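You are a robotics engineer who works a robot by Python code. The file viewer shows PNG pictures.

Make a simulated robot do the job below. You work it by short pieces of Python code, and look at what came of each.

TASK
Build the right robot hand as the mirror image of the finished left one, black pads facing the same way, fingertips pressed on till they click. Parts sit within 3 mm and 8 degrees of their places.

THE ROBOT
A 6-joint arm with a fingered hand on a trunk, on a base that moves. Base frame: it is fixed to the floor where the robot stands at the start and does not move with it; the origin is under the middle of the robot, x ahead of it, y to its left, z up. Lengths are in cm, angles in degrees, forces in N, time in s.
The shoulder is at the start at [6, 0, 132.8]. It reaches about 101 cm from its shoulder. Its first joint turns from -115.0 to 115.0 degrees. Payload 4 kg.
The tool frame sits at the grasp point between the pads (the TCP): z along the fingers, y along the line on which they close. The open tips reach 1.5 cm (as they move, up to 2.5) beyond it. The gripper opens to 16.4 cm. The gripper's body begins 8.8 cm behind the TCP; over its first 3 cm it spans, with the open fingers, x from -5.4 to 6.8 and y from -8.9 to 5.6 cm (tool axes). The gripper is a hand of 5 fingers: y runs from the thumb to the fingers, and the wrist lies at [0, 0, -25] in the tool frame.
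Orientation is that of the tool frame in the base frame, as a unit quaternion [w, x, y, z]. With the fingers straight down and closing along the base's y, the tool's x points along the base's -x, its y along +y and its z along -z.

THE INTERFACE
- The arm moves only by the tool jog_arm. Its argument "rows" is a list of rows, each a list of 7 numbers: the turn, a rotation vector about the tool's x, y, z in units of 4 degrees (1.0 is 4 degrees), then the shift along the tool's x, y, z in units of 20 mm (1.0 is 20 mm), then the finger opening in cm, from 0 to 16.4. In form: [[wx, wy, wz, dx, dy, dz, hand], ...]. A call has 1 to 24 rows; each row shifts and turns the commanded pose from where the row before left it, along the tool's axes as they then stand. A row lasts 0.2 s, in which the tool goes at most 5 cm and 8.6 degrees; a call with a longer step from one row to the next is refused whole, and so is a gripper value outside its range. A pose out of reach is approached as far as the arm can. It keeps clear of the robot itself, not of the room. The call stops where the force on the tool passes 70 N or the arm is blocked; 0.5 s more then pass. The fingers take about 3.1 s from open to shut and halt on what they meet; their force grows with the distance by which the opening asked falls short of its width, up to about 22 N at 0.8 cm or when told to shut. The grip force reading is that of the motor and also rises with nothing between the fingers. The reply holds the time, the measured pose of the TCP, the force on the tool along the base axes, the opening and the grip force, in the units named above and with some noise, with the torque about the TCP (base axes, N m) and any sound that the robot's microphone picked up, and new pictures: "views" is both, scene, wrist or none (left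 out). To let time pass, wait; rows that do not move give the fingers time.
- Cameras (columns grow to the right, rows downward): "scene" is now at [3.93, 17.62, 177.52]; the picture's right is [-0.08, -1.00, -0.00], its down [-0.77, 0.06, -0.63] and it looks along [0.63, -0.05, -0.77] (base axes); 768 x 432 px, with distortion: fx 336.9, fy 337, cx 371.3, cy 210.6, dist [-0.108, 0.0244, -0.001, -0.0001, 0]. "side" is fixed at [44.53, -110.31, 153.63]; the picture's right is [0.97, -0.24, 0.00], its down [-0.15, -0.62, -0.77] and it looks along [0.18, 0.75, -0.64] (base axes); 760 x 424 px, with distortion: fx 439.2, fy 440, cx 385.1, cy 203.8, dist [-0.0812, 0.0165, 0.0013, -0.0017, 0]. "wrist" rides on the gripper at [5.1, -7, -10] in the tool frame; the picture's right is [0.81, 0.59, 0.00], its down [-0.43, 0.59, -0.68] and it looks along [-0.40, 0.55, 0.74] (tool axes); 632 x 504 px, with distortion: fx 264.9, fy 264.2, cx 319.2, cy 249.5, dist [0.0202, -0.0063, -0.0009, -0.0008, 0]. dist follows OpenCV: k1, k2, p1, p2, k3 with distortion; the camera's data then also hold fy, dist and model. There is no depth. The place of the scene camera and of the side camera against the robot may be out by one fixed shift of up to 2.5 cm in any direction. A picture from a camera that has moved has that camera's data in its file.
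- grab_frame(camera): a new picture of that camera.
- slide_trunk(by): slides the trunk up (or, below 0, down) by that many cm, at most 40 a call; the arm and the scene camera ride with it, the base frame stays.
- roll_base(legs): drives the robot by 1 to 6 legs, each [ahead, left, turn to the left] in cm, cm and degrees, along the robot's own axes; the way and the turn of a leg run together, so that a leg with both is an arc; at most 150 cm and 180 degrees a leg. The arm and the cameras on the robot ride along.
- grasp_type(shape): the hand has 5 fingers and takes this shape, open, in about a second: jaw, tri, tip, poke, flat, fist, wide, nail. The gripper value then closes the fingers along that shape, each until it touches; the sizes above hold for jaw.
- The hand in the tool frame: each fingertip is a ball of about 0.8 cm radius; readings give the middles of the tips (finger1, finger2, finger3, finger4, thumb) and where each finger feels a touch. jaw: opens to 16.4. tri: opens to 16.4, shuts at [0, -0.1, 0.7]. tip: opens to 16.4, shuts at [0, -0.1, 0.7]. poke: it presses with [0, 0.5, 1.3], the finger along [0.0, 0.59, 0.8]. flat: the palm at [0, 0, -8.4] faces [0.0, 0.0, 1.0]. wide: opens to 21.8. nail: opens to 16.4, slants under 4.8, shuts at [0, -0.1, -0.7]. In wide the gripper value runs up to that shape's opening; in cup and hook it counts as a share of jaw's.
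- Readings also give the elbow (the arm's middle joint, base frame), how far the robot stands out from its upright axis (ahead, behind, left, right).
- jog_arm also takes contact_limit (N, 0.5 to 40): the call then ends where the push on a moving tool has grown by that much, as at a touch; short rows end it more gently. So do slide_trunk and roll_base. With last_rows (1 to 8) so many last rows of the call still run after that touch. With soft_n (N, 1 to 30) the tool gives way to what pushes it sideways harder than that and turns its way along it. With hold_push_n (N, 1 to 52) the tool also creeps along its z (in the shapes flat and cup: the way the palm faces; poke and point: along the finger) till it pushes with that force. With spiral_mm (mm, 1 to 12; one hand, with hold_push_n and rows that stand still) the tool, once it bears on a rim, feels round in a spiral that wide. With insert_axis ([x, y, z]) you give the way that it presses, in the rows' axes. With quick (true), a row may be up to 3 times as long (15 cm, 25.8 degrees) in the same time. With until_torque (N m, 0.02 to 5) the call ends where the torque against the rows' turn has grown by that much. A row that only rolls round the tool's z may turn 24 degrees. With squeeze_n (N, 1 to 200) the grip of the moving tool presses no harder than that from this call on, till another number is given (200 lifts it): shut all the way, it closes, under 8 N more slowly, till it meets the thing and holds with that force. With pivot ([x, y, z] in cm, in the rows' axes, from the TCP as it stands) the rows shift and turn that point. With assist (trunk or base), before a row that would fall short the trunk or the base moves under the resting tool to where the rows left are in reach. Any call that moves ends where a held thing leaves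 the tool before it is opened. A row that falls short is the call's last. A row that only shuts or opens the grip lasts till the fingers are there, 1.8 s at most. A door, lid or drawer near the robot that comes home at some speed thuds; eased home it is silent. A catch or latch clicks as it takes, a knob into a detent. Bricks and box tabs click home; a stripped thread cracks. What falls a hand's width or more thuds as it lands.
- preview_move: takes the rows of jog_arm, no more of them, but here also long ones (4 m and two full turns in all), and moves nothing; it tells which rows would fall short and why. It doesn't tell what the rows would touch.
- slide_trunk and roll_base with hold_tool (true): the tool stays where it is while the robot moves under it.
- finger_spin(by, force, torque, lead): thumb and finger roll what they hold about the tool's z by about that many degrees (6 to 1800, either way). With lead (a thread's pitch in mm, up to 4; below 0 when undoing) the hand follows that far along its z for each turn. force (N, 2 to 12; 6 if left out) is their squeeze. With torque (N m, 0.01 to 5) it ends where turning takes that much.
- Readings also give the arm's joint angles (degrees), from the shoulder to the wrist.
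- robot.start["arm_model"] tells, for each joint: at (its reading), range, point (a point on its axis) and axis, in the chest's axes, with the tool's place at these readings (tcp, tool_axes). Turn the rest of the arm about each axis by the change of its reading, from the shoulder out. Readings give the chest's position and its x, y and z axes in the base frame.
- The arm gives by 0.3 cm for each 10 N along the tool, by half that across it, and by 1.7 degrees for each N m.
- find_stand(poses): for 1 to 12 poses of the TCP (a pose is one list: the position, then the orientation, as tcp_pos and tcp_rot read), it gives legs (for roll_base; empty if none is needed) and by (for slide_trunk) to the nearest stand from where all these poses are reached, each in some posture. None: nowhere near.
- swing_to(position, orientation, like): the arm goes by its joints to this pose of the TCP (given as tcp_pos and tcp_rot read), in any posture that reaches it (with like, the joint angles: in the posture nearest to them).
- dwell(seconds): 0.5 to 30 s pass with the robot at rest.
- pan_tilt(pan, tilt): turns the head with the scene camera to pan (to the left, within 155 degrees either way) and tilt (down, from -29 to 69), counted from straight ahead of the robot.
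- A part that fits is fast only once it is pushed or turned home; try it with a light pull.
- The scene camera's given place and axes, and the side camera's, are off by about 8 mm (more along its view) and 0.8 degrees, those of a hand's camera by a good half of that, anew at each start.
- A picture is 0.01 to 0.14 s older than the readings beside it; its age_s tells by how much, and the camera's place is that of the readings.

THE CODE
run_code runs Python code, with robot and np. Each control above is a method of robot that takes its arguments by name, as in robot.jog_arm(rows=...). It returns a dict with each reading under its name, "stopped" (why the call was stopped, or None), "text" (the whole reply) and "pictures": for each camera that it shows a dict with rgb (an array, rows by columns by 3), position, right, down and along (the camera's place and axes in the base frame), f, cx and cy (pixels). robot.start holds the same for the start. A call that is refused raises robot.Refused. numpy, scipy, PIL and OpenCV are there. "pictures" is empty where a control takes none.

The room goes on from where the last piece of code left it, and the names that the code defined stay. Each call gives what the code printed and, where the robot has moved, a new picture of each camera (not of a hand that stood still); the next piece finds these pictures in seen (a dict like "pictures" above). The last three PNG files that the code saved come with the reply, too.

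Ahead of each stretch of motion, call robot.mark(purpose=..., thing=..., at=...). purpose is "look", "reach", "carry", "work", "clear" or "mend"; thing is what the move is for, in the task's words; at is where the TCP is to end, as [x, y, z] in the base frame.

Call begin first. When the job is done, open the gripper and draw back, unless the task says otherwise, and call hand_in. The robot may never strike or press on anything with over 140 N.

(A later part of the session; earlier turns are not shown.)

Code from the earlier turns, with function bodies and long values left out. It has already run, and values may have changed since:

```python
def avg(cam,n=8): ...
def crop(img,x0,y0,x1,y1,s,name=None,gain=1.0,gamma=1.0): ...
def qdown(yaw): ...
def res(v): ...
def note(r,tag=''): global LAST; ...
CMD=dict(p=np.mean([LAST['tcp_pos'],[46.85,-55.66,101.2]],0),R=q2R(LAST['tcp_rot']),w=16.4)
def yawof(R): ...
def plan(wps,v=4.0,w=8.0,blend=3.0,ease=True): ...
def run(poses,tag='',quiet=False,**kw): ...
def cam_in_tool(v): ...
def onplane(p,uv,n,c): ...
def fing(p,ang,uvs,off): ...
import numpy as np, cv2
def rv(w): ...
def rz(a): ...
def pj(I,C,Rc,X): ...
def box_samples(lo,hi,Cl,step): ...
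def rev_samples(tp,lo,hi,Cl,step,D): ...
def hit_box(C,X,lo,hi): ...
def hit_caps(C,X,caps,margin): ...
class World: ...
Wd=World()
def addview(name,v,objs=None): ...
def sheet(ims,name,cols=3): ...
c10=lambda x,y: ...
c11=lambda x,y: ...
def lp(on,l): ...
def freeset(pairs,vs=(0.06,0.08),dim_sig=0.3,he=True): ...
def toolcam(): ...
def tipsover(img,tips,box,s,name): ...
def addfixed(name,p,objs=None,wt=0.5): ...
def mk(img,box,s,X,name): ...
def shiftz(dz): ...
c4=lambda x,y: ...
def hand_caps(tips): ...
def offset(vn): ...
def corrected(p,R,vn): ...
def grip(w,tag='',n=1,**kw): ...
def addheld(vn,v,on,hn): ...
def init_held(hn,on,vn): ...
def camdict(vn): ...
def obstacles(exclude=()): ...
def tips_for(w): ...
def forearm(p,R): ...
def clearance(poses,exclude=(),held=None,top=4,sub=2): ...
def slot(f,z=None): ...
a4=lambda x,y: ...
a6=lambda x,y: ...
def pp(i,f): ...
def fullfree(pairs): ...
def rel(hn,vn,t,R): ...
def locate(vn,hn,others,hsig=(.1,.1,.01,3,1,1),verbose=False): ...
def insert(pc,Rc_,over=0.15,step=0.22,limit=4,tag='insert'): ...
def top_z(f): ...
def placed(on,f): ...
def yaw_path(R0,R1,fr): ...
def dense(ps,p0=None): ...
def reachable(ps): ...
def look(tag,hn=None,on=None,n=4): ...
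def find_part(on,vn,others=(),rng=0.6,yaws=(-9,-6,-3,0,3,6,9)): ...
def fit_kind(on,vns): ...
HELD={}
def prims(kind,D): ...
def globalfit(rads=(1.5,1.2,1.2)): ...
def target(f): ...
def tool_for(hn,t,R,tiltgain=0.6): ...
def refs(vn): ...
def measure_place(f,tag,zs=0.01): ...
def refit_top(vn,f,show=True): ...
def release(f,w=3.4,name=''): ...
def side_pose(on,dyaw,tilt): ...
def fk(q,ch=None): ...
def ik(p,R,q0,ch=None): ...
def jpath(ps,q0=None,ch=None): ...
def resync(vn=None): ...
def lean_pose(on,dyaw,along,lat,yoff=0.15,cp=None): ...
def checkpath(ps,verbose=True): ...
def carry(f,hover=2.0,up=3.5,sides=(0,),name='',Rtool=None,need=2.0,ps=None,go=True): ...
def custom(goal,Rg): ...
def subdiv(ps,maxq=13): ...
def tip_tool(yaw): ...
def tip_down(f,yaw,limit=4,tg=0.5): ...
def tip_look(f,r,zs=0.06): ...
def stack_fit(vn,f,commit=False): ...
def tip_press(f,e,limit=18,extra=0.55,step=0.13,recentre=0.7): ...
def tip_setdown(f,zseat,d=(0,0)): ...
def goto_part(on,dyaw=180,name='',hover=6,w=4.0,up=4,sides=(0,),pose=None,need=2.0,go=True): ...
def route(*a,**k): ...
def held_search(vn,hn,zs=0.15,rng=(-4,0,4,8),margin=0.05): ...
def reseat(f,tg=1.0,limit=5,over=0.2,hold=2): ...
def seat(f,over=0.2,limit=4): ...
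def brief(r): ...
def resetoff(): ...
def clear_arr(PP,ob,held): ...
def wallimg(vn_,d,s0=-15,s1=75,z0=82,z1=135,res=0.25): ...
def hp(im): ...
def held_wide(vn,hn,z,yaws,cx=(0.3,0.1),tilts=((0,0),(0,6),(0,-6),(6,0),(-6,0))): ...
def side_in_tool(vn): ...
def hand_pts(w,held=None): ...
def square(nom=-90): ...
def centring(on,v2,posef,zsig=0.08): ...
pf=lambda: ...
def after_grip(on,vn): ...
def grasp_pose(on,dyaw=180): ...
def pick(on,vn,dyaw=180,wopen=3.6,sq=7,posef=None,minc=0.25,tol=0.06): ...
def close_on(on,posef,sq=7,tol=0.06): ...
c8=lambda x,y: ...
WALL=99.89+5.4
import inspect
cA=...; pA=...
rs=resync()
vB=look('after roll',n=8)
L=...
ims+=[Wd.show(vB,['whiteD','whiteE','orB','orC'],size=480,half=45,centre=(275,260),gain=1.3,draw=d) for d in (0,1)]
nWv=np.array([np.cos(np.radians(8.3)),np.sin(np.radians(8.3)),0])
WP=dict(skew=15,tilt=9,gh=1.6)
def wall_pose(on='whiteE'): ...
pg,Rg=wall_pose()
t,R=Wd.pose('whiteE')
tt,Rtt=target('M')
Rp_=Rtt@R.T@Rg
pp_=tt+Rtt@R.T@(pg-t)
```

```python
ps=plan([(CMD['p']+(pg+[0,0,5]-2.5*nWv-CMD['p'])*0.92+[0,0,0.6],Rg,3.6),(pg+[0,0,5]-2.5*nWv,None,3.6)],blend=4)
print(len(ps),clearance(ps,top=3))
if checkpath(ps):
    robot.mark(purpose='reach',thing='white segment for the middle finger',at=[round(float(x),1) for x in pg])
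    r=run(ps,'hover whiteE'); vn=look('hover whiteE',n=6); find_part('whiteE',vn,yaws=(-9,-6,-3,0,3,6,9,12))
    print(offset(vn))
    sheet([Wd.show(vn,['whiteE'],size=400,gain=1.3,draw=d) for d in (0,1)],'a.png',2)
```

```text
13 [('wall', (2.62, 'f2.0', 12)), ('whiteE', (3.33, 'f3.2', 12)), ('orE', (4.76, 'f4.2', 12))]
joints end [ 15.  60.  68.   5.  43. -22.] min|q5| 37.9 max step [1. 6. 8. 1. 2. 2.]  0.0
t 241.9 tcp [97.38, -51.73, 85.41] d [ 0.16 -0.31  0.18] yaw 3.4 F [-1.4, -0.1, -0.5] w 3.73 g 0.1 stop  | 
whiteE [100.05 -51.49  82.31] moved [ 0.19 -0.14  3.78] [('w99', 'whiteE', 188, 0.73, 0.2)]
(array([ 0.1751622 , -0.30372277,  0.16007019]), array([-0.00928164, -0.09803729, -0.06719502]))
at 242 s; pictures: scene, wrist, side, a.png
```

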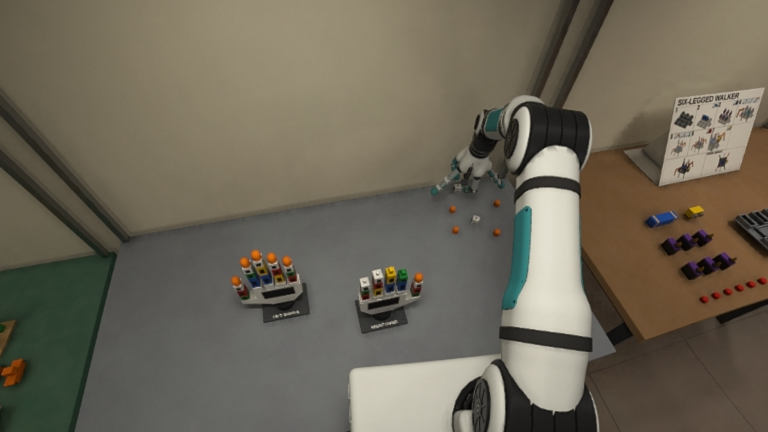

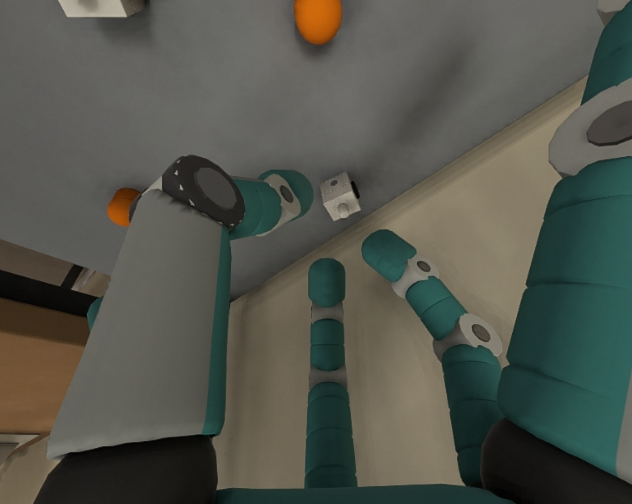

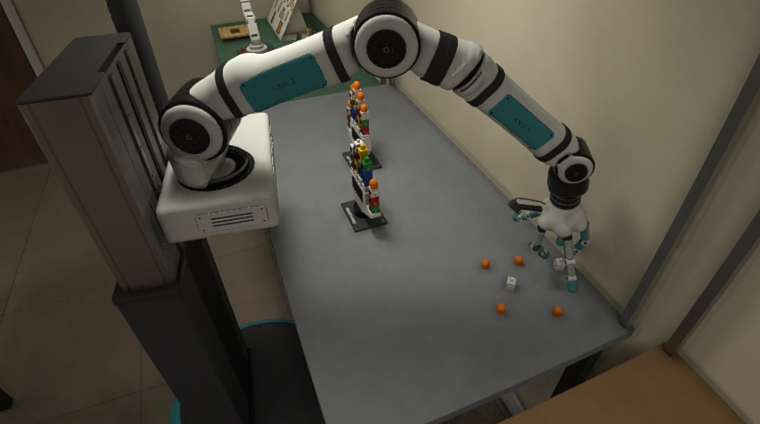

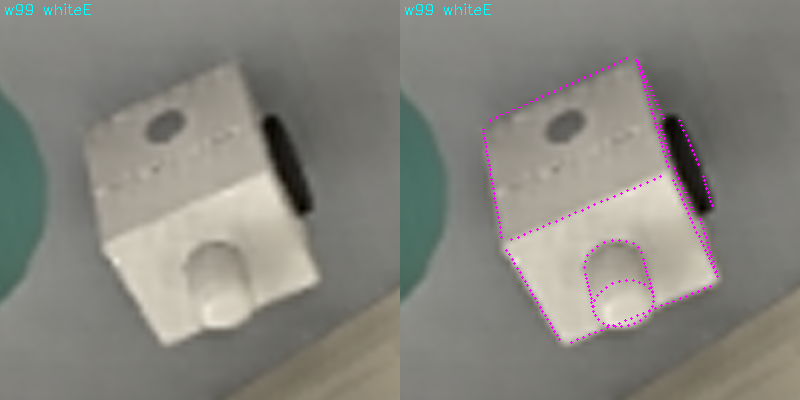

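```python
v=Wd.views[vn]; print([k for k in v]); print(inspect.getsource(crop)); print([m for m in dir(Wd) if m[0]!='_'])
im=v['rgb'] if 'rgb' in v else None
s8=avg('side',8); print(type(s8), s8.keys() if isinstance(s8,dict) else '')
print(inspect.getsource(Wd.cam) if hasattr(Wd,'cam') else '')
```

```text
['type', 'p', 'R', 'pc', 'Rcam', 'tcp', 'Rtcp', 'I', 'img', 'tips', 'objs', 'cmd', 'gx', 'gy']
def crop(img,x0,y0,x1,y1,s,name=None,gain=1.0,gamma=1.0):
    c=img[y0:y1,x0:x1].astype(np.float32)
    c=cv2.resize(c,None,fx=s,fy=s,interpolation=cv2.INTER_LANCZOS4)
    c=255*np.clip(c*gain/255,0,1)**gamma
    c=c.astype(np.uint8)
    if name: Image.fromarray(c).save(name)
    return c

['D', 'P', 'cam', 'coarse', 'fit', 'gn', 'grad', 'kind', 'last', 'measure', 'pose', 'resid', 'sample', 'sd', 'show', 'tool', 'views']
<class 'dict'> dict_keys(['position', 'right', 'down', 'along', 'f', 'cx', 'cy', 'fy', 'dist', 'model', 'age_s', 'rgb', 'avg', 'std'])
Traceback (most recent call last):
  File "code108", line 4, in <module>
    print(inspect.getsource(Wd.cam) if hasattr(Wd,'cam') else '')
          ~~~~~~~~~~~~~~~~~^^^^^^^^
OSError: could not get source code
at 242 s; pictures: none, as the robot has not moved
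```

```python
c=Wd.cam(vn); print(type(c),len(c)); print(c); print(v['I'])
crop(v['img'],200,40,632,400,2.5,'a.png',gain=1.6);
crop(s8['avg'],470,150,700,370,4.5,'b.png',gain=1.4);
```

```text
<class 'tuple'> 2
(array([ 88.9419989 , -47.86086455,  93.28782056]), array([[ 0.53064237,  0.84130483,  0.10307695],
       [ 0.5058921 , -0.41194043,  0.75787747],
       [ 0.68006754, -0.35001608, -0.64420251]]))
{'position': array([ 88.67, -47.3 ,  94.2 ]), 'right': array([0.53  , 0.8416, 0.103 ]), 'down': array([ 0.5079, -0.4124,  0.7563]), 'along': array([ 0.679 , -0.3486, -0.6461]), 'f': 264.9, 'cx': 319.2, 'cy': 249.5, 'fy': 264.2, 'dist': array([ 0.0202, -0.0063, -0.0009, -0.0008,  0.    ]), 'model': 'radial', 'age_s': 0.031, 'rgb': array([[[ 95,  94,  92],
        [ 95,  94,  92],
        [ 96,  95,  93],
        ...,
        [100, 107, 100],
        [ 57,  73,  68],
        [ 33,  55,  51]],

       [[ 95,  95,  92],
        [ 95,  95,  92],
        [ 95,  94,  92],
        ...,
        [ 62,  75,  69],
        [ 34,  53,  49],
        [ 31,  55,  52]],

       [[ 94,  93,  91],
        [ 95,  94,  92],
        [ 96,  95,  93],
        ...,
        [ 33,  52,  48],
        [ 30,  54,  51],
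        [ 31,  58,  55]],

       ...,

       [[113, 100,  79],
        [112, 100,  79],
        [113, 100,  79],
        ...,
        [ 33,  32,  29],
        [ 32,  31,  29],
        [ 33,  31,  29]],

       [[112,  99,  79],
        [112,  99,  78],
        [112, 100,  79],
        ...,
        [ 34,  32,  30],
        [ 34,  32,  30],
        [ 34,  32,  30]],

       [[112, 100,  79],
        [112, 100,  79],
        [112, 100,  79],
        ...,
        [ 33,  32,  29],
        [ 33,  31,  29],
        [ 34,  32,  30]]], shape=(504, 632, 3), dtype=uint8), 'avg': array([[[ 95.333336,  94.333336,  92.333336],
        [ 94.5     ,  93.833336,  91.833336],
        [ 95.833336,  94.833336,  92.666664],
        ...,
        [ 99.5     , 106.5     , 100.333336],
        [ 57.333332,  72.5     ,  67.5     ],
        [ 33.166668,  55.333332,  51.      ]],

       [[ 95.333336,  94.833336,  92.333336],
        [ 94.833336,  94.666664,  92.166664],
        [ 94.833336,  94.166664,  92.166664],
        ...,
        [ 62.166668,  74.833336,  69.333336],
        [ 33.666668,  53.166668,  49.      ],
        [ 30.833334,  55.166668,  51.666668]],

       [[ 93.666664,  93.      ,  90.666664],
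        [ 94.666664,  94.166664,  92.      ],
        [ 95.5     ,  95.166664,  92.666664],
        ...,
        [ 33.333332,  52.333332,  47.833332],
        [ 30.333334,  54.333332,  50.5     ],
        [ 31.333334,  58.333332,  54.833332]],

       ...,

       [[112.666664, 100.      ,  79.      ],
        [112.166664,  99.5     ,  78.666664],
        [112.5     , 100.      ,  79.      ],
        ...,
        [ 33.333332,  31.833334,  29.333334],
        [ 32.333332,  30.666666,  28.833334],
        [ 32.666668,  31.      ,  28.666666]],

       [[112.      ,  99.166664,  78.5     ],
        [111.833336,  99.166664,  78.333336],
        [112.166664,  99.666664,  78.5     ],
        ...,
        [ 33.833332,  32.166668,  29.833334],
        [ 33.5     ,  31.666666,  29.666666],
        [ 33.5     ,  32.166668,  29.833334]],

       [[112.      ,  99.833336,  78.833336],
        [111.833336,  99.5     ,  78.5     ],
        [112.      ,  99.833336,  78.5     ],
        ...,
        [ 32.833332,  31.833334,  29.333334],
        [ 33.166668,  31.333334,  29.166666],
        [ 33.666668,  31.5     ,  29.5     ]]], shape=(504, 632, 3), dtype=float32), 'std': np.float32(2.6852095)}
at 242 s; pictures: a.png, b.png
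```

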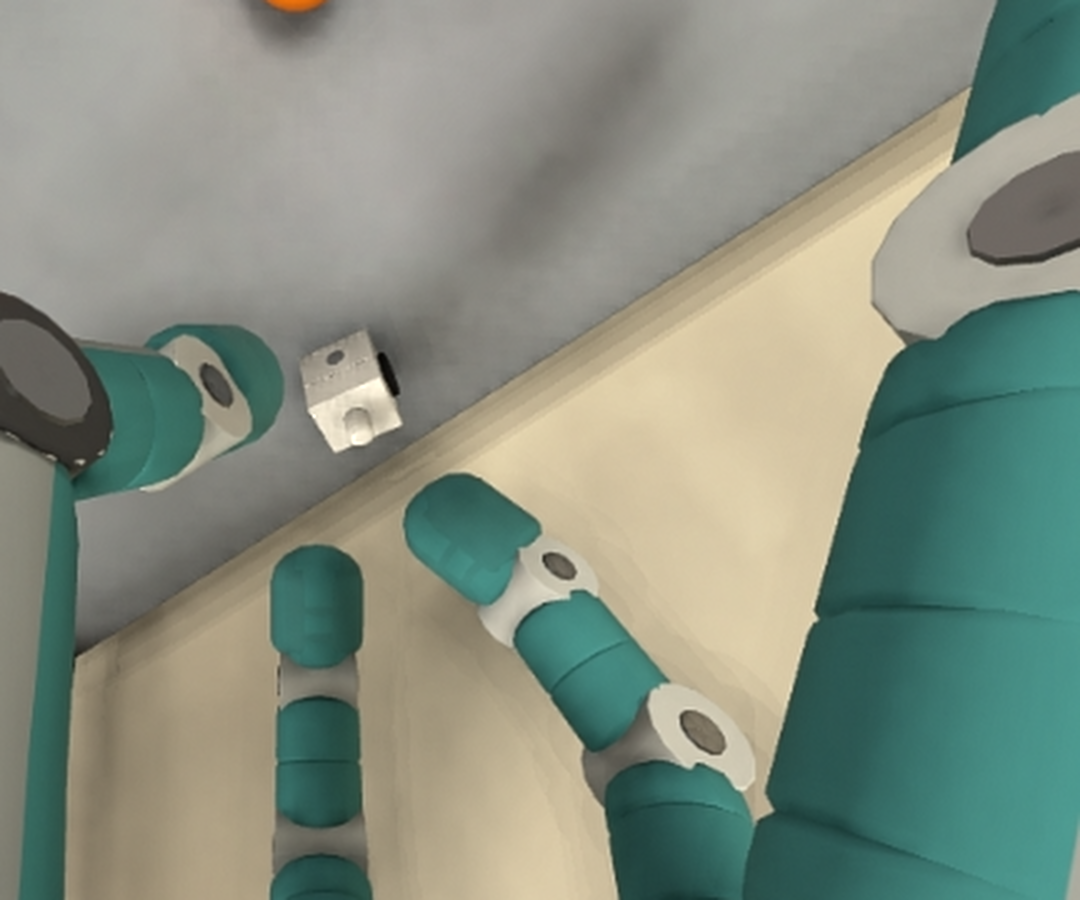

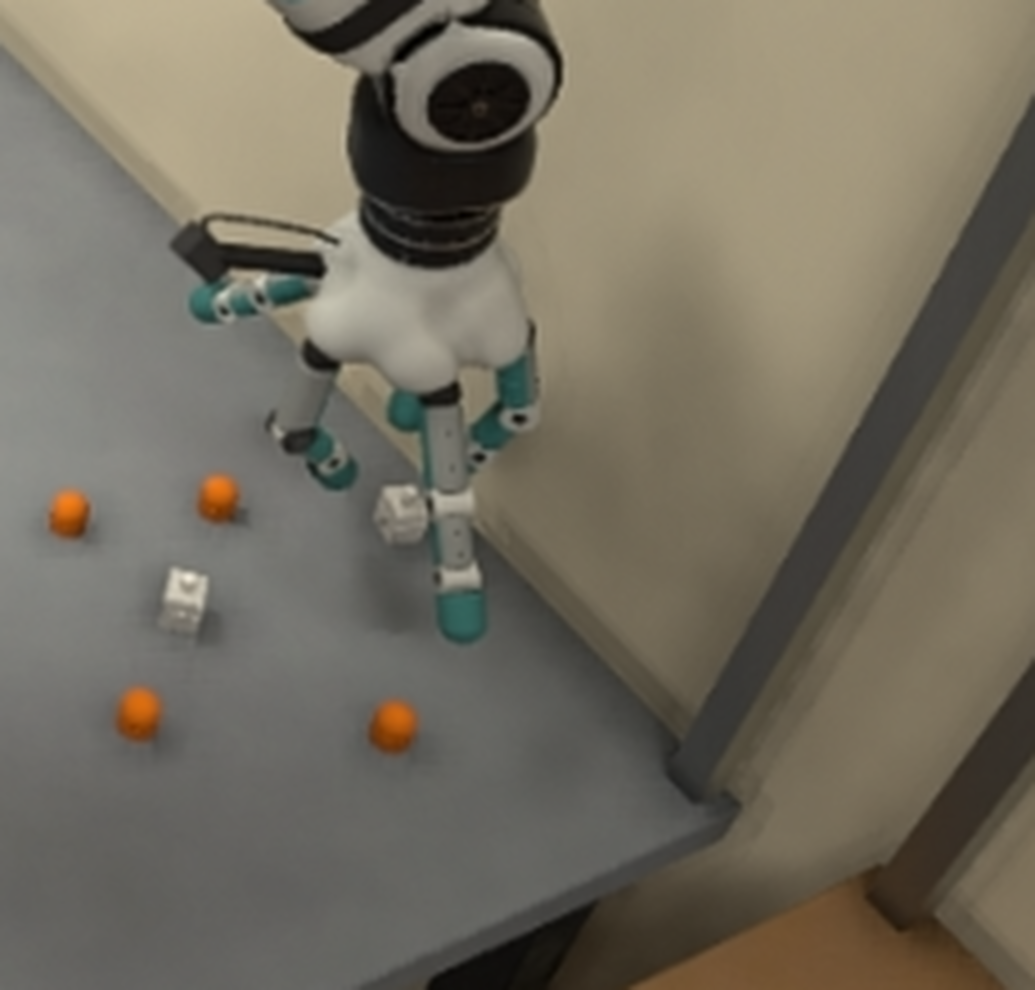

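```python
def backp(vn,u,w,z):
    I=Wd.views[vn]['I']; pc_,Rc=Wd.cam(vn); K=np.array([[I['f'],0,I['cx']],[0,I['fy'],I['cy']],[0,0,1]])
    x=cv2.undistortPoints(np.array([[[u,w]]],float),K,I['dist'])[0,0]; d=Rc.T@np.r_[x,1]; return pc_+d*(z-pc_[2])/d[2]
tE=Wd.pose('whiteE')[0]
for a,b in ((430,432),(700,262),(200,582),(900,135)):
    X=backp(vn,200+a/2.5-0.3,40+b/2.5-0.3,tE[2]); print(np.round(X,2),round((X-tE)@nWv,2))
for a,b in ((500,428),(700,300),(860,200)):
    X=backp(vn,200+a/2.5-0.3,40+b/2.5-0.3,tE[2]); print('band',np.round(X,2),round((X-tE)@nWv,2))
print('wall model',(np.array([WALL,-51.35,tE[2]])-tE)@nWv)
for tl in (9,11):
  WP['tilt']=tl; pg,Rg=wall_pose(); print(np.round(pg,2),yawof(Rg),np.round(Rg[:,2],2))
  for w in (2.0,3.2,3.6): print('    ',w,[(x[0],)+x[1][:2] for x in clearance([(pg,Rg,w)],top=5,sub=1)])
WP['tilt']=9
```

```text
[103.96 -50.51  77.94] 4.01
[102.88 -42.32  77.94] 4.12
[105.62 -61.08  77.94] 4.12
[102.28 -37.91  77.94] 4.16
band [105.22 -48.6   77.94] 5.53
band [104.13 -42.46  77.94] 5.34
band [103.54 -38.67  77.94] 5.3
wall model 5.201370919101542
[ 99.86 -51.21  80.23] 7.300493077268721 [ 0.15  0.02 -0.99]
     2.0 [('whiteE', -0.08, 'f3.2'), ('table', 0.41, 'f4.2'), ('wall', 0.44, 'f2.0'), ('orE', 3.19, 'f4.2'), ('orC', 3.63, 'f5.0')]
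     3.2 [('wall', 0.26, 'f2.0'), ('whiteE', 0.38, 'f3.2'), ('table', 0.4, 'f5.2'), ('orE', 3.19, 'f4.2'), ('orC', 3.56, 'f5.1')]
     3.6 [('wall', 0.19, 'f2.0'), ('table', 0.37, 'f5.2'), ('whiteE', 0.57, 'f3.2'), ('orE', 3.19, 'f4.2'), ('orC', 3.49, 'f5.1')]
[ 99.83 -51.21  80.22] 7.294322783462016 [ 0.19  0.03 -0.98]
     2.0 [('whiteE', -0.09, 'f3.2'), ('table', 0.31, 'f4.2'), ('wall', 0.61, 'f2.0'), ('orE', 3.13, 'f4.2'), ('orC', 3.48, 'f5.0')]
     3.2 [('table', 0.31, 'f5.2'), ('whiteE', 0.37, 'f3.2'), ('wall', 0.44, 'f2.0'), ('orE', 3.13, 'f4.2'), ('orC', 3.43, 'f5.1')]
     3.6 [('table', 0.28, 'f5.2'), ('wall', 0.37, 'f2.0'), ('whiteE', 0.55, 'f3.2'), ('orE', 3.13, 'f4.2'), ('orC', 3.39, 'f5.1')]
at 242 s; pictures: none, as the robot has not moved
```

```python
WP['tilt']=10; pg,Rg=wall_pose(); pc,Rc_=corrected(pg,Rg,vn)
ps=plan([(pc+[0,0,3.2],Rc_,3.4),(pc,None,3.3)],v=1.0,blend=1.2)
print(len(ps),clearance([(p+pg-pc,R_,w) for p,R_,w in ps],top=4))
hn=None
if checkpath(ps):
    r=run(ps,'down whiteE',contact_limit=5)
    if not r['stopped'] and np.linalg.norm(np.array(r['tcp_pos'])-pg)<0.5:
        hn=close_on('whiteE',wall_pose,7,0.07); print(LAST['fingertips'])
```

```text
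9 [('wall', (0.31, 'f2.0', 5)), ('table', (0.35, 'f5.2', 8)), ('whiteE', (0.42, 'f3.2', 7)), ('orE', (3.17, 'f4.2', 8))]
joints end [ 14.  69.  59.   6.  43. -26.] min|q5| 42.6 max step [0. 1. 2. 0. 0. 1.]  0.0
t 244.9 tcp [99.75, -50.94, 80.06] d [ 0.08 -0.03 -0.  ] yaw 7.5 F [-0.7, -0.8, 0.0] w 3.25 g 0.1 stop  | 
whiteE [ 99.95 -51.3   83.27] moved [-0.1   0.19  0.96] [('w100', 'whiteE', 235, 0.79, 0.2)]
centring (tool x,y,z) [-0.1   0.04 -0.08] yaw 0.9 (235, 0.82, 0.18) tips [[1.53, 1.96, 0.66], [-1.51, 1.99, 0.73]] [-0.03, -2.45, 0.69]
whiteE [100.   -51.37  83.23] moved [-0.02 -0.05 -0.08] [('w101', 'whiteE', 237, 0.86, 0.19)]
centring (tool x,y,z) [ 0.03  0.07 -0.02] yaw 0.1 (237, 0.86, 0.2) tips [[1.53, 1.96, 0.66], [-1.51, 1.99, 0.73]] [-0.03, -2.45, 0.69]
t 247.0 tcp [99.69, -51.18, 80.2] d [-0.01 -0.2   0.14] yaw 8.2 F [0.5, 0.3, 0.8] w 1.72 g 7.5 stop  | mean force: [0.0, 0.01, 0.28] | touch: [-, [0.58, 0.8, 0.58], [-0.75, 0.65, 0.53], -, [-0.24, -1.08, 0.71]]
expected [  0.29  -0.15  -2.26 165.05  -9.85  -0.13] held [  0.44  -0.35  -2.22 159.71  -7.08  -3.2 ] (183, 0.79, 0.28)
[[9.93, -3.16, -0.03], [0.82, 1.29, 0.57], [-0.88, 1.24, 0.59], [-10.19, -3.29, -0.14], [-0.02, -1.62, 0.64]]
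at 247 s; pictures: scene, wrist, side, b.png
```

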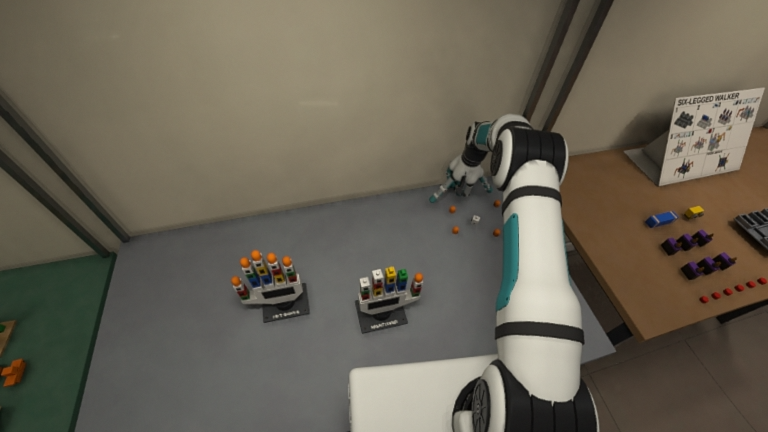

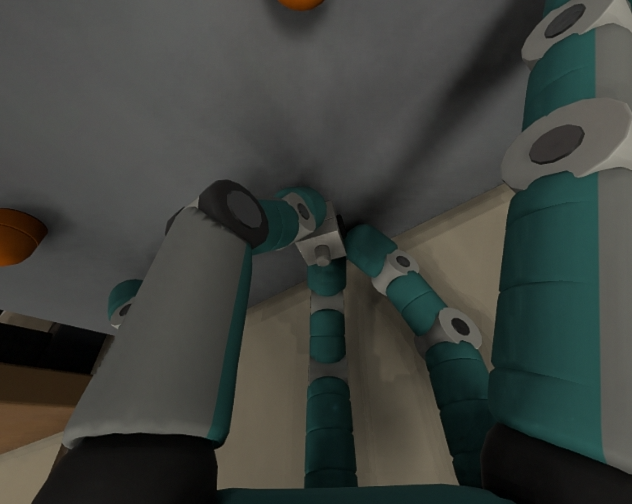

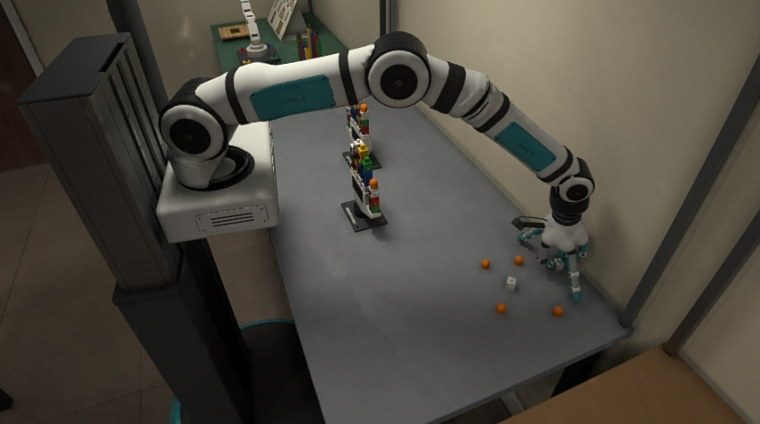

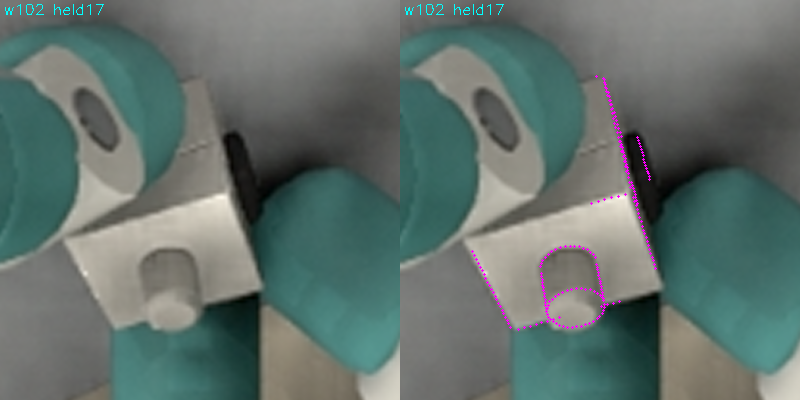

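```python
hn=HELD['hn']; vn=HELD['vn']; held_search(vn,hn,rng=(-10,-6,-2,2),margin=0.0); HELD['prior']=Wd.P['o.'+hn].copy()
t,R=target('M'); pt,Rt=tool_for(hn,t,R); print(np.round(pt,2),yawof(Rt),np.round(Rt[:,2],2))
tp,Rp=Wd.pose('palm'); print('tips local',np.round([Rp.T@(pt+Rt@np.array(x)-t) for x in LAST['fingertips']],2))
for w in (2.0,2.6,3.0,3.3): print('    ',w,[(x[0],)+x[1][:2] for x in clearance([(pt,Rt,w)],top=4,sub=1)])
resetoff(); print(offset(vn))
def wall_path(goal,Rg):
    p0,R0=CMD['p'],CMD['R']; a=p0+[0,0,3.0]-1.0*nWv; b=goal+[0,0,2.8]; m=a+(b-a)*0.16+[0,0,2.0]; m2=a+(b-a)*0.85; m2[2]=b[2]+1.2
    return subdiv(plan([(a,R0,0),(m,yaw_path(R0,Rg,0.04),None),(m2,yaw_path(R0,Rg,0.85),None),(b,Rg,0),(goal,None,0)],blend=4))
ps=wall_path(pt+[0,0,1.9],Rt); print(len(ps),clearance([(p,R_,2.2) for p,R_,w in ps],held='white',top=6)); print([(i,clearance([(p,R_,2.2)],held='white',top=1,sub=1)[0]) for i,(p,R_,w) in enumerate(ps)]); checkpath(ps)
sheet([Wd.show(vn,[hn],size=500,half=52,centre=(330,232),gain=1.7,draw=d) for d in (0,1)],'a.png',2)
```

```text
0.84 0.21 [  0.39  -0.49  -2.08 159.08  -7.69  -3.63]
0.83 0.2 [  0.4   -0.47  -2.09 159.08  -7.53  -3.67]
0.79 0.22 [  0.37  -0.46  -2.09 160.    -7.44  -2.99]
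[ 59.57 -22.69 101.39] 118.71083479811922 [-0.12  0.09 -0.99]
tips local [[  8.45   6.41   2.38]
 [  1.59  -1.06   1.8 ]
 [ -0.01  -1.62   1.67]
 [-10.34  -0.69   1.2 ]
 [ -0.2    1.33   1.29]]
     2.0 [('@whiteB', 0.04, 'f3.2'), ('@yelB', 0.37, 'f5.2'), ('@grC', 1.3, 'f5.2'), ('@redA', 1.72, 'f3.2')]
     2.6 [('@whiteB', -0.05, 'f3.2'), ('@yelB', 0.55, 'f5.2'), ('@grC', 1.21, 'f5.2'), ('@redA', 1.71, 'f3.2')]
     3.0 [('@whiteB', -0.1, 'f3.2'), ('@yelB', 0.73, 'f5.2'), ('@grC', 1.13, 'f5.2'), ('@redA', 1.71, 'f3.2')]
     3.3 [('@whiteB', -0.1, 'f3.2'), ('@yelB', 0.84, 'f5.2'), ('@grC', 1.09, 'f5.2'), ('@redA', 1.72, 'f3.2')]
(array([ 0.0399809 , -0.14778854,  0.1297543 ]), array([-0.08557023,  0.03900944, -0.09378481]))
20 [('@yelB', (0.79, 'held', 19)), ('wall', (1.22, 'f2.0', 0)), ('table', (1.6, 'held', 0)), ('@whiteB', (1.75, 'held', 19)), ('@grC', (3.12, 'f5.2', 19)), ('orE', (3.19, 'f4.2', 0))]
[(0, ('wall', (1.22, 'f2.0', 0))), (1, ('wall', (2.69, 'f3.0', 0))), (2, ('orC', (4.61, 'f5.2', 0))), (3, ('orC', (6.34, 'held', 0))), (4, ('orC', (8.09, 'held', 0))), (5, ('whiteD', (9.59, 'f4.2', 0))), (6, ('whiteD', (11.22, 'f4.2', 0))), (7, ('@orA', (11.21, 'f1.2', 0))), (8, ('@orA', (8.64, 'f1.2', 0))), (9, ('@orA', (6.88, 'f1.2', 0))), (10, ('@orA', (6.32, 'f1.2', 0))), (11, ('@orA', (6.32, 'f1.2', 0))), (12, ('@orA', (6.83, 'f1.2', 0))), (13, ('@grC', (7.64, 'f1.2', 0))), (14, ('@yelB', (8.0, 'f2.2', 0))), (15, ('@yelB', (6.55, 'f2.2', 0))), (16, ('@yelB', (5.03, 'held', 0))), (17, ('@yelB', (3.79, 'held', 0))), (18, ('@yelB', (1.92, 'held', 0))), (19, ('@yelB', (0.79, 'held', 0)))]
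joints end [ -16.   -1.  135.    9.   51. -108.] min|q5| 37.7 max step [4. 6. 9. 1. 3. 7.]  0.0
at 247 s; pictures: scene, wrist, side, a.png
```

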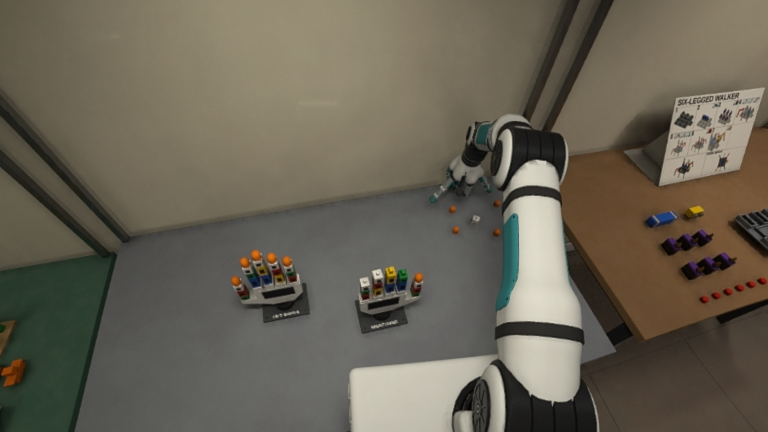

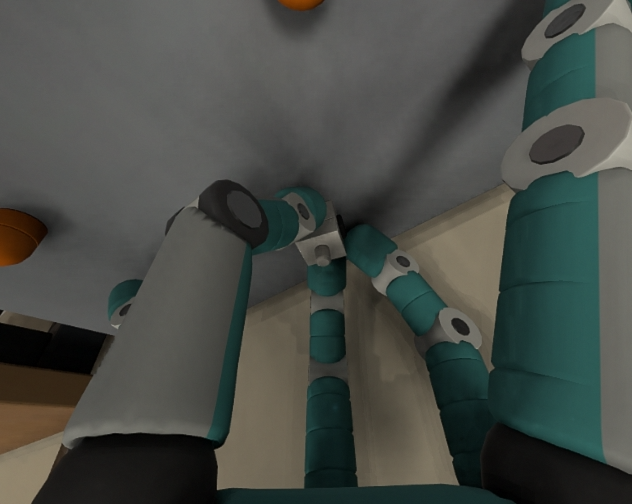

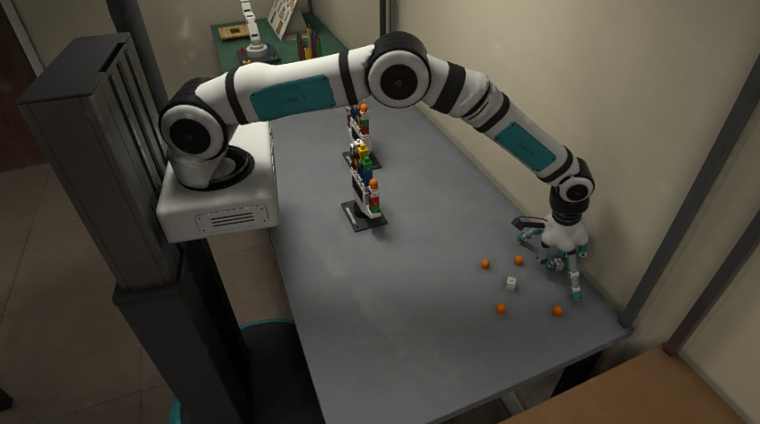

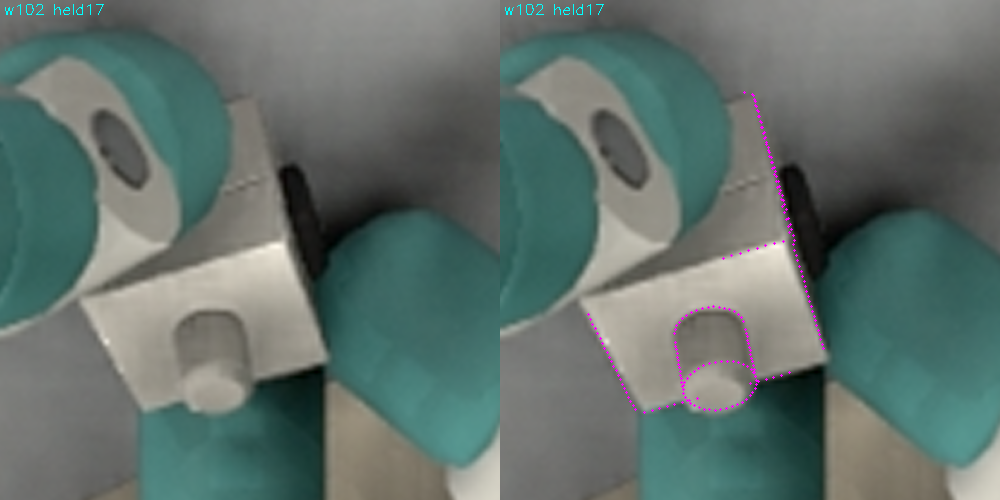

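```python
Wd.P['o.'+hn][:]=0.5*(Wd.P['o.'+hn]+np.array([0.44,-0.35,-2.22,159.71,-7.08,-3.2])); HELD['prior']=Wd.P['o.'+hn].copy()
vn=carry('M',name='white segment onto the middle finger',ps=wall_path,hover=1.9); print(LAST['fingertips'])
```

```text
seat clearance [('@whiteB', -0.04, 'f3.2', 1), ('@yelB', 0.45, 'f5.2', 0), ('@grC', 1.14, 'f5.2', 1)]
joints end [ -16.   -2.  136.    8.   51. -108.] min|q5| 37.7 max step [4. 6. 9. 1. 3. 7.]  0.0
t 252.1 tcp [59.62, -22.74, 103.35] d [0.07 0.05 0.05] yaw 118.6 F [0.2, 0.3, -0.4] w 1.72 g 7.0 stop  | touch: [-, [0.68, 0.74, 0.67], [-0.77, 0.72, 0.68], -, [-0.21, -0.94, 0.7]]
w103 v [ 0.01 -0.03  0.03 -0.02  0.05 -0.07] held [  0.44  -0.31  -2.15 163.42  -3.56  -2.54] REL (array([-0.02, -0.13,  1.93]), array([-3.5, -2. ,  4. ])) [('palm', 117, 0.82, 0.17), ('@whiteC', 25, 0.96, 0.3), ('@blueA', 72, 0.93, 0.18), ('@orA', 67, 0.61, 0.42), ('@grC', 235, 0.81, 0.3), ('@redA', 12, 1.0, 0.08), ('@yelB', 162, 0.74, 0.33), ('held17', 173, 0.72, 0.24)]
[[8.95, -2.85, 0.48], [0.89, 1.19, 0.56], [-0.88, 1.24, 0.59], [-8.92, -2.87, 0.49], [-0.02, -1.62, 0.64]]
at 252 s; pictures: scene, wrist, side, a.png
```

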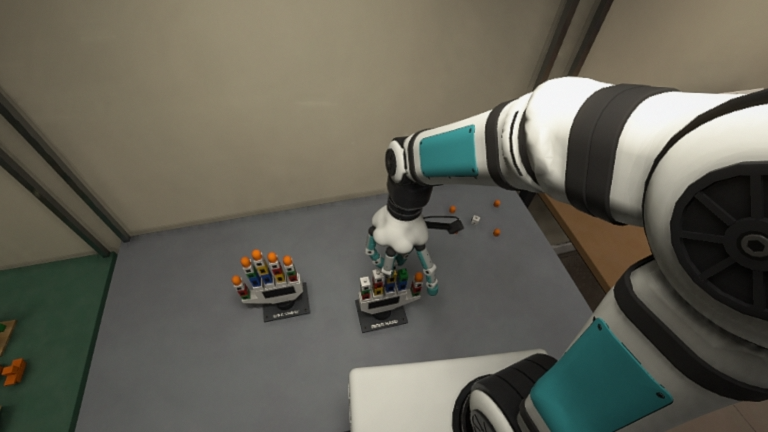

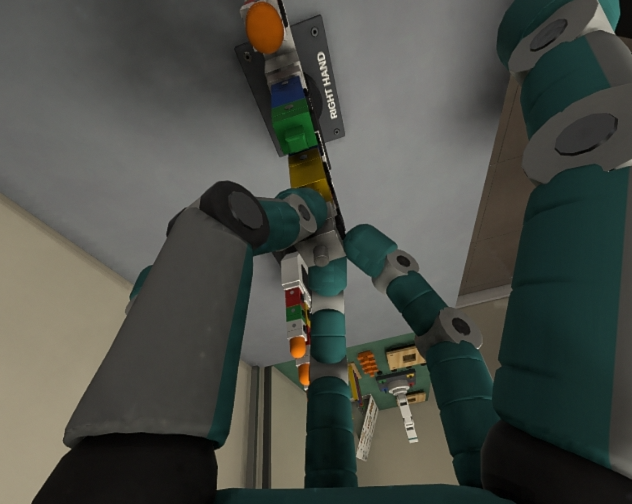

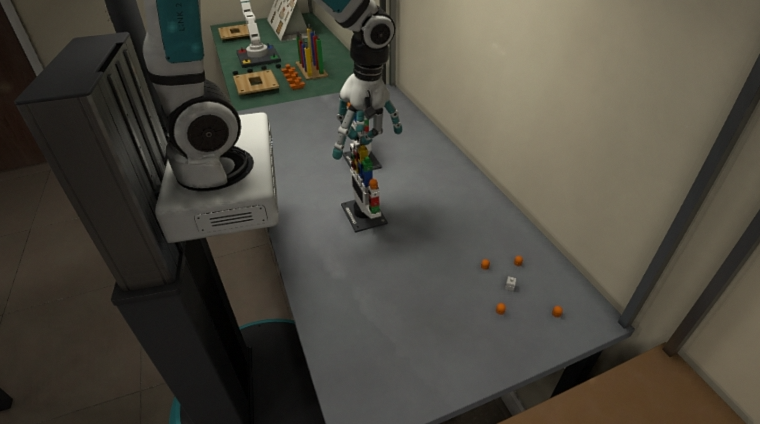

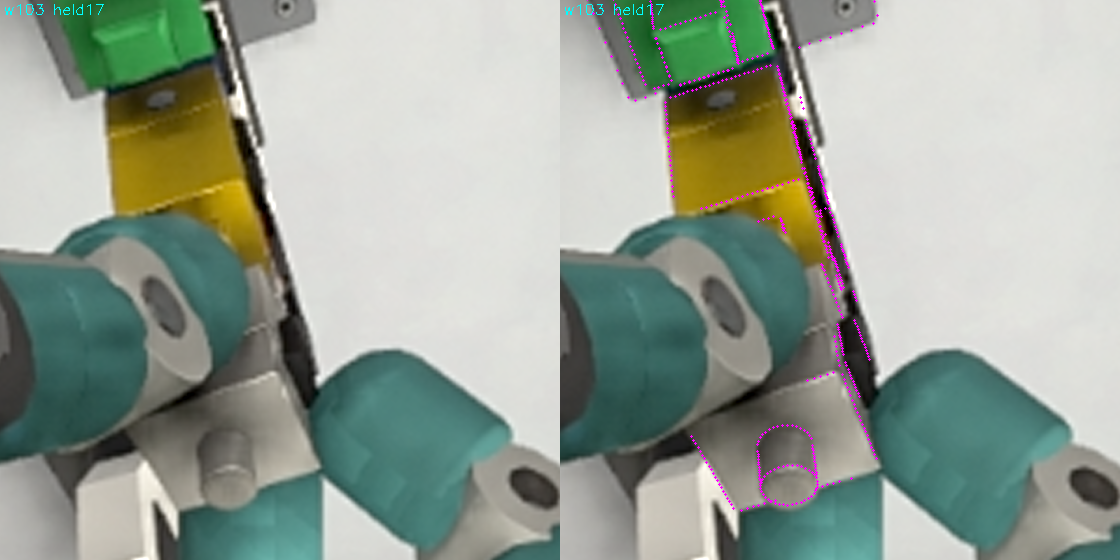

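```python
held_search(vn,hn,zs=0.1,rng=(-9,-6,-3,0,3),margin=0.0)
t,R=target('M'); print(rel(hn,vn,t,R))
sheet([Wd.show(vn,[hn],size=600,half=42,centre=(326,238),gain=1.9,draw=d) for d in (0,1)],'a.png',2)
HELD['prior']=Wd.P['o.'+hn].copy(); pt,Rt=tool_for(hn,t,R); print(np.round(pt,2),yawof(Rt),np.round(Rt[:,2],2))
tp,Rp=Wd.pose('palm'); print('tips local',np.round([Rp.T@(pt+Rt@np.array(x)-t) for x in LAST['fingertips']],2)); print(Wd.P['o.@whiteB'],Wd.P['o.@yelB'])
print({k:round(float(x),2) for k,x in Wd.D().items()})
```

```text
0.78 0.24 [  0.44  -0.28  -2.15 165.53  -3.1   -2.33]
0.77 0.24 [  0.43  -0.27  -2.15 165.74  -2.88  -2.07]
0.77 0.25 [  0.44  -0.27  -2.16 165.65  -2.88  -2.15]
(array([-0.01, -0.16,  1.92]), array([-3.9, -2.3,  6.1]))
[ 59.5  -22.73 101.43] 112.44868770982752 [-0.06  0.03 -1.  ]
tips local [[ 8.36  4.91  1.91]
 [ 1.57 -1.02  1.72]
 [-0.13 -1.51  1.62]
 [-8.93  0.46  1.18]
 [-0.    1.47  1.45]]
[-0.03834536 -1.42136016 19.2838451   2.46658892  0.03027056  0.65715852] [-0.04519249  1.40547692 17.75633957 -0.07347258 -0.26253132 -0.19149042]
{'D': 1.98, 'W': 1.78, 'Hgreen': 2.04, 'Hred': 2.73, 'Hyellow': 3.55, 'Hblue': 4.38, 'Hwhite': 2.24, 'pD': 0.96, 'pW': 0.81, 'pH': 1.11, 'wD': 0.68, 'wH': 0.69, 'aT': 0.22, 'aW': 0.92, 'oD': 1.86, 'oH': 2.1, 'oR': 0.9, 'yT': 8.2, 'yI': 4.2, 'yM': 1.4, 'yR': -1.4, 'yL': -4.2, 'zT': 7.74, 'zI': 12.89, 'zM': 13.28, 'zR': 12.89, 'zL': 12.08, 'zP': 11.21, 'kD': 2.4, 'kW': 2.16, 'bD': 2.6, 'pdy': 0.01, 'pdW': 7.55, 'pdz0': 7.15, 'pdz1': 10.69, 'plx': -0.03, 'ply': -0.02, 'plD': 9.07, 'plW': 12.09, 'plH': 0.4, 'a0green': 0.63, 'a1green': 1.39, 'a0red': 0.84, 'a1red': 1.86, 'a0yellow': 1.12, 'a1yellow': 2.46, 'a0blue': 1.34, 'a1blue': 3.03, 'a0white': 0.77, 'a1white': 1.53, 'pdT': 0.19, 'ch': -0.0, 'cH': 0.01}
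at 252 s; pictures: a.png
```

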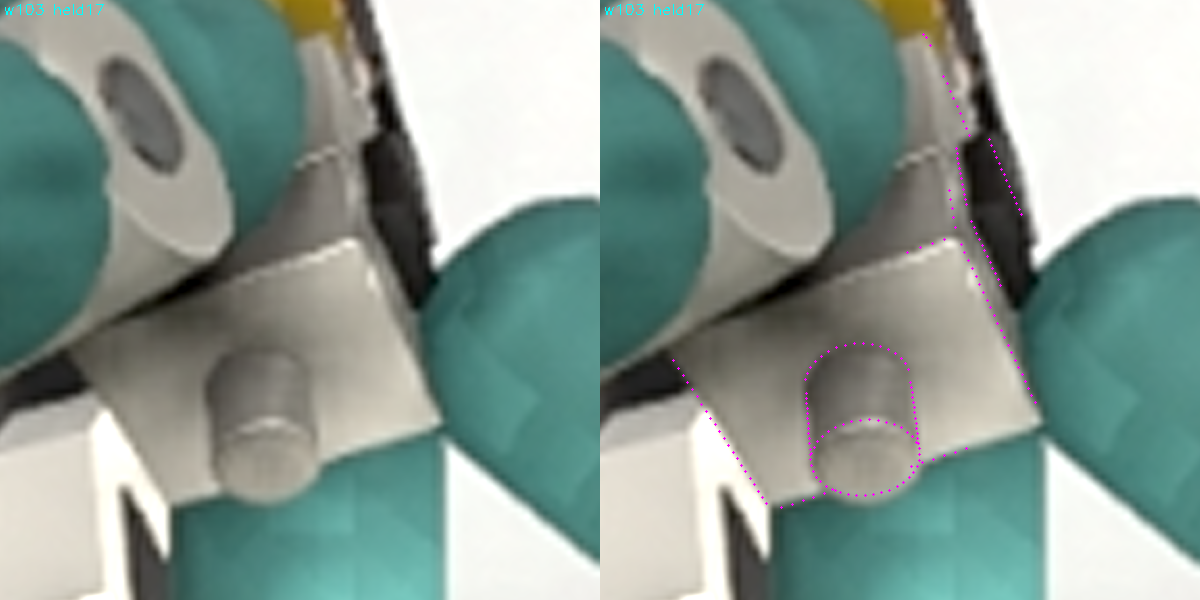

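```python
pt,Rt=tool_for(hn,t,R,1.0); pc,Rc_=corrected(pt,Rt,vn)
ps=plan([(pc+[0,0,1.45],Rc_,0)],v=1.0,w=4,ease=False)
if checkpath(ps):
    run(ps,'align'); vn,e=measure_place('M','align M')
    sheet([Wd.show(vn,[hn]+refs(vn),size=560,half=65,centre=(328,212),gain=1.6,draw=d) for d in (0,1)],'a.png',2); print(LAST['fingertips'])
```

```text
joints end [-19.  -3. 137.   4.  48. -96.] min|q5| 47.8 max step [1. 1. 1. 2. 2. 6.]  0.0
t 252.9 tcp [59.39, -22.8, 102.79] d [-0.05 -0.02 -0.03] yaw 112.7 F [-0.1, 0.9, -0.7] w 1.72 g 7.1 stop  | touch: [-, [0.6, 0.71, 0.59], [-0.81, 0.69, 0.59], -, [-0.15, -0.92, 0.72]]
w104 v [0.07 0.03 0.02 0.04 0.07 0.1 ] held [  0.43  -0.27  -2.15 165.21  -2.76  -2.05] REL (array([-0.04,  0.02,  1.4 ]), array([-0.4, -0.1, -0.1])) [('palm', 276, 0.68, 0.21), ('@grB', 29, 0.69, 0.43), ('@redC', 49, 0.76, 0.32), ('@whiteC', 66, 0.68, 0.32), ('@blueA', 98, 0.9, 0.2), ('@orA', 73, 0.78, 0.32), ('@redB', 27, 0.74, 0.32), ('@yelA', 57, 0.72, 0.32), ('@grC', 261, 0.75, 0.3), ('@grA', 14, 0.71, 0.44), ('@blueB', 70, 0.76, 0.3), ('@whiteA', 12, 0.33, 0.84), ('@redA', 44, 0.52, 0.57), ('@yelB', 138, 0.65, 0.43), ('@whiteB', 27, 0.63, 0.29), ('held17', 174, 0.71, 0.2)]
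[[8.95, -2.85, 0.48], [0.89, 1.19, 0.56], [-0.88, 1.24, 0.59], [-8.92, -2.87, 0.49], [-0.02, -1.62, 0.64]]
at 253 s; pictures: scene, wrist, side, a.png
```

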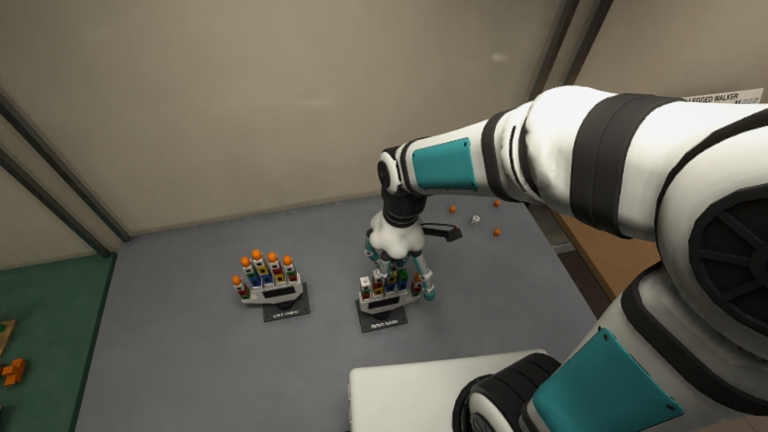

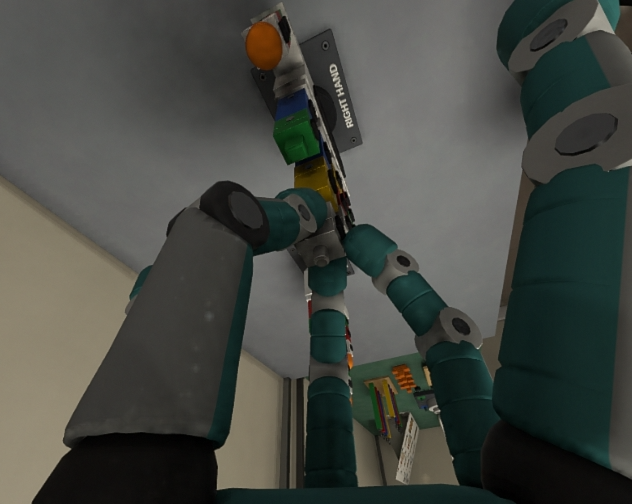

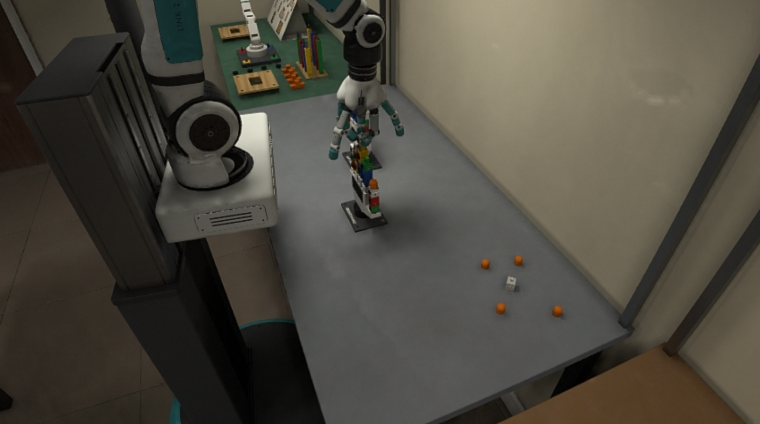

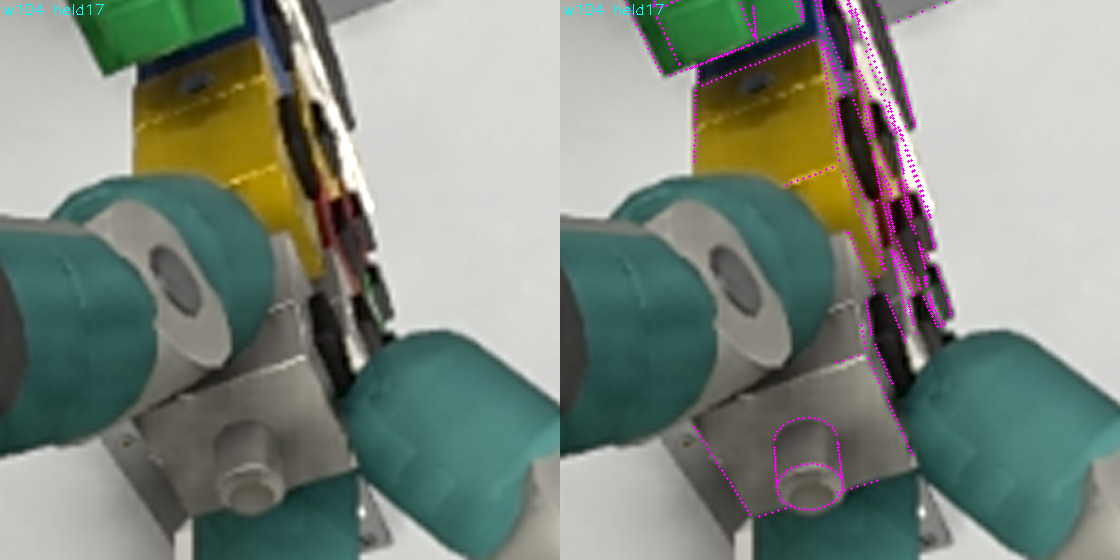

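```python
e=seat('M'); print(e); print(LAST['fingertips'])
```

```text
t 255.2 tcp [59.4, -22.91, 101.37] d [ 0.01 -0.16  0.15] yaw 112.7 F [-0.3, 0.2, 3.3] w 1.79 g 6.8 stop  | touch: [-, [0.64, 0.84, 0.6], [-0.75, 0.73, 0.66], -, [-0.19, -1.04, 0.61]]
w105 v [0.03 0.03 0.   0.01 0.09 0.06] held [  0.46  -0.18  -2.1  164.58  -1.46  -2.29] REL (array([ 0.02,  0.01, -0.  ]), array([-1.2, -0.4, -0.7])) [('palm', 284, 0.74, 0.28), ('@grB', 31, 1.0, 0.3), ('@redC', 53, 0.79, 0.32), ('@whiteC', 73, 0.71, 0.32), ('@blueA', 106, 0.89, 0.2), ('@orA', 80, 0.81, 0.32), ('@redB', 31, 0.55, 0.43), ('@yelA', 62, 0.71, 0.32), ('@grC', 271, 0.76, 0.29), ('@blueB', 80, 0.69, 0.33), ('@redA', 35, 0.66, 0.31), ('@yelB', 89, 0.73, 0.42), ('held17', 172, 0.73, 0.2)]
(array([ 0.02,  0.01, -0.  ]), array([-1.2, -0.4, -0.7]))
[[9.18, -2.98, 0.4], [0.92, 1.29, 0.61], [-0.88, 1.24, 0.59], [-9.19, -2.96, 0.43], [0.12, -1.48, 0.56]]
at 255 s; pictures: scene, wrist, side, a.png
```

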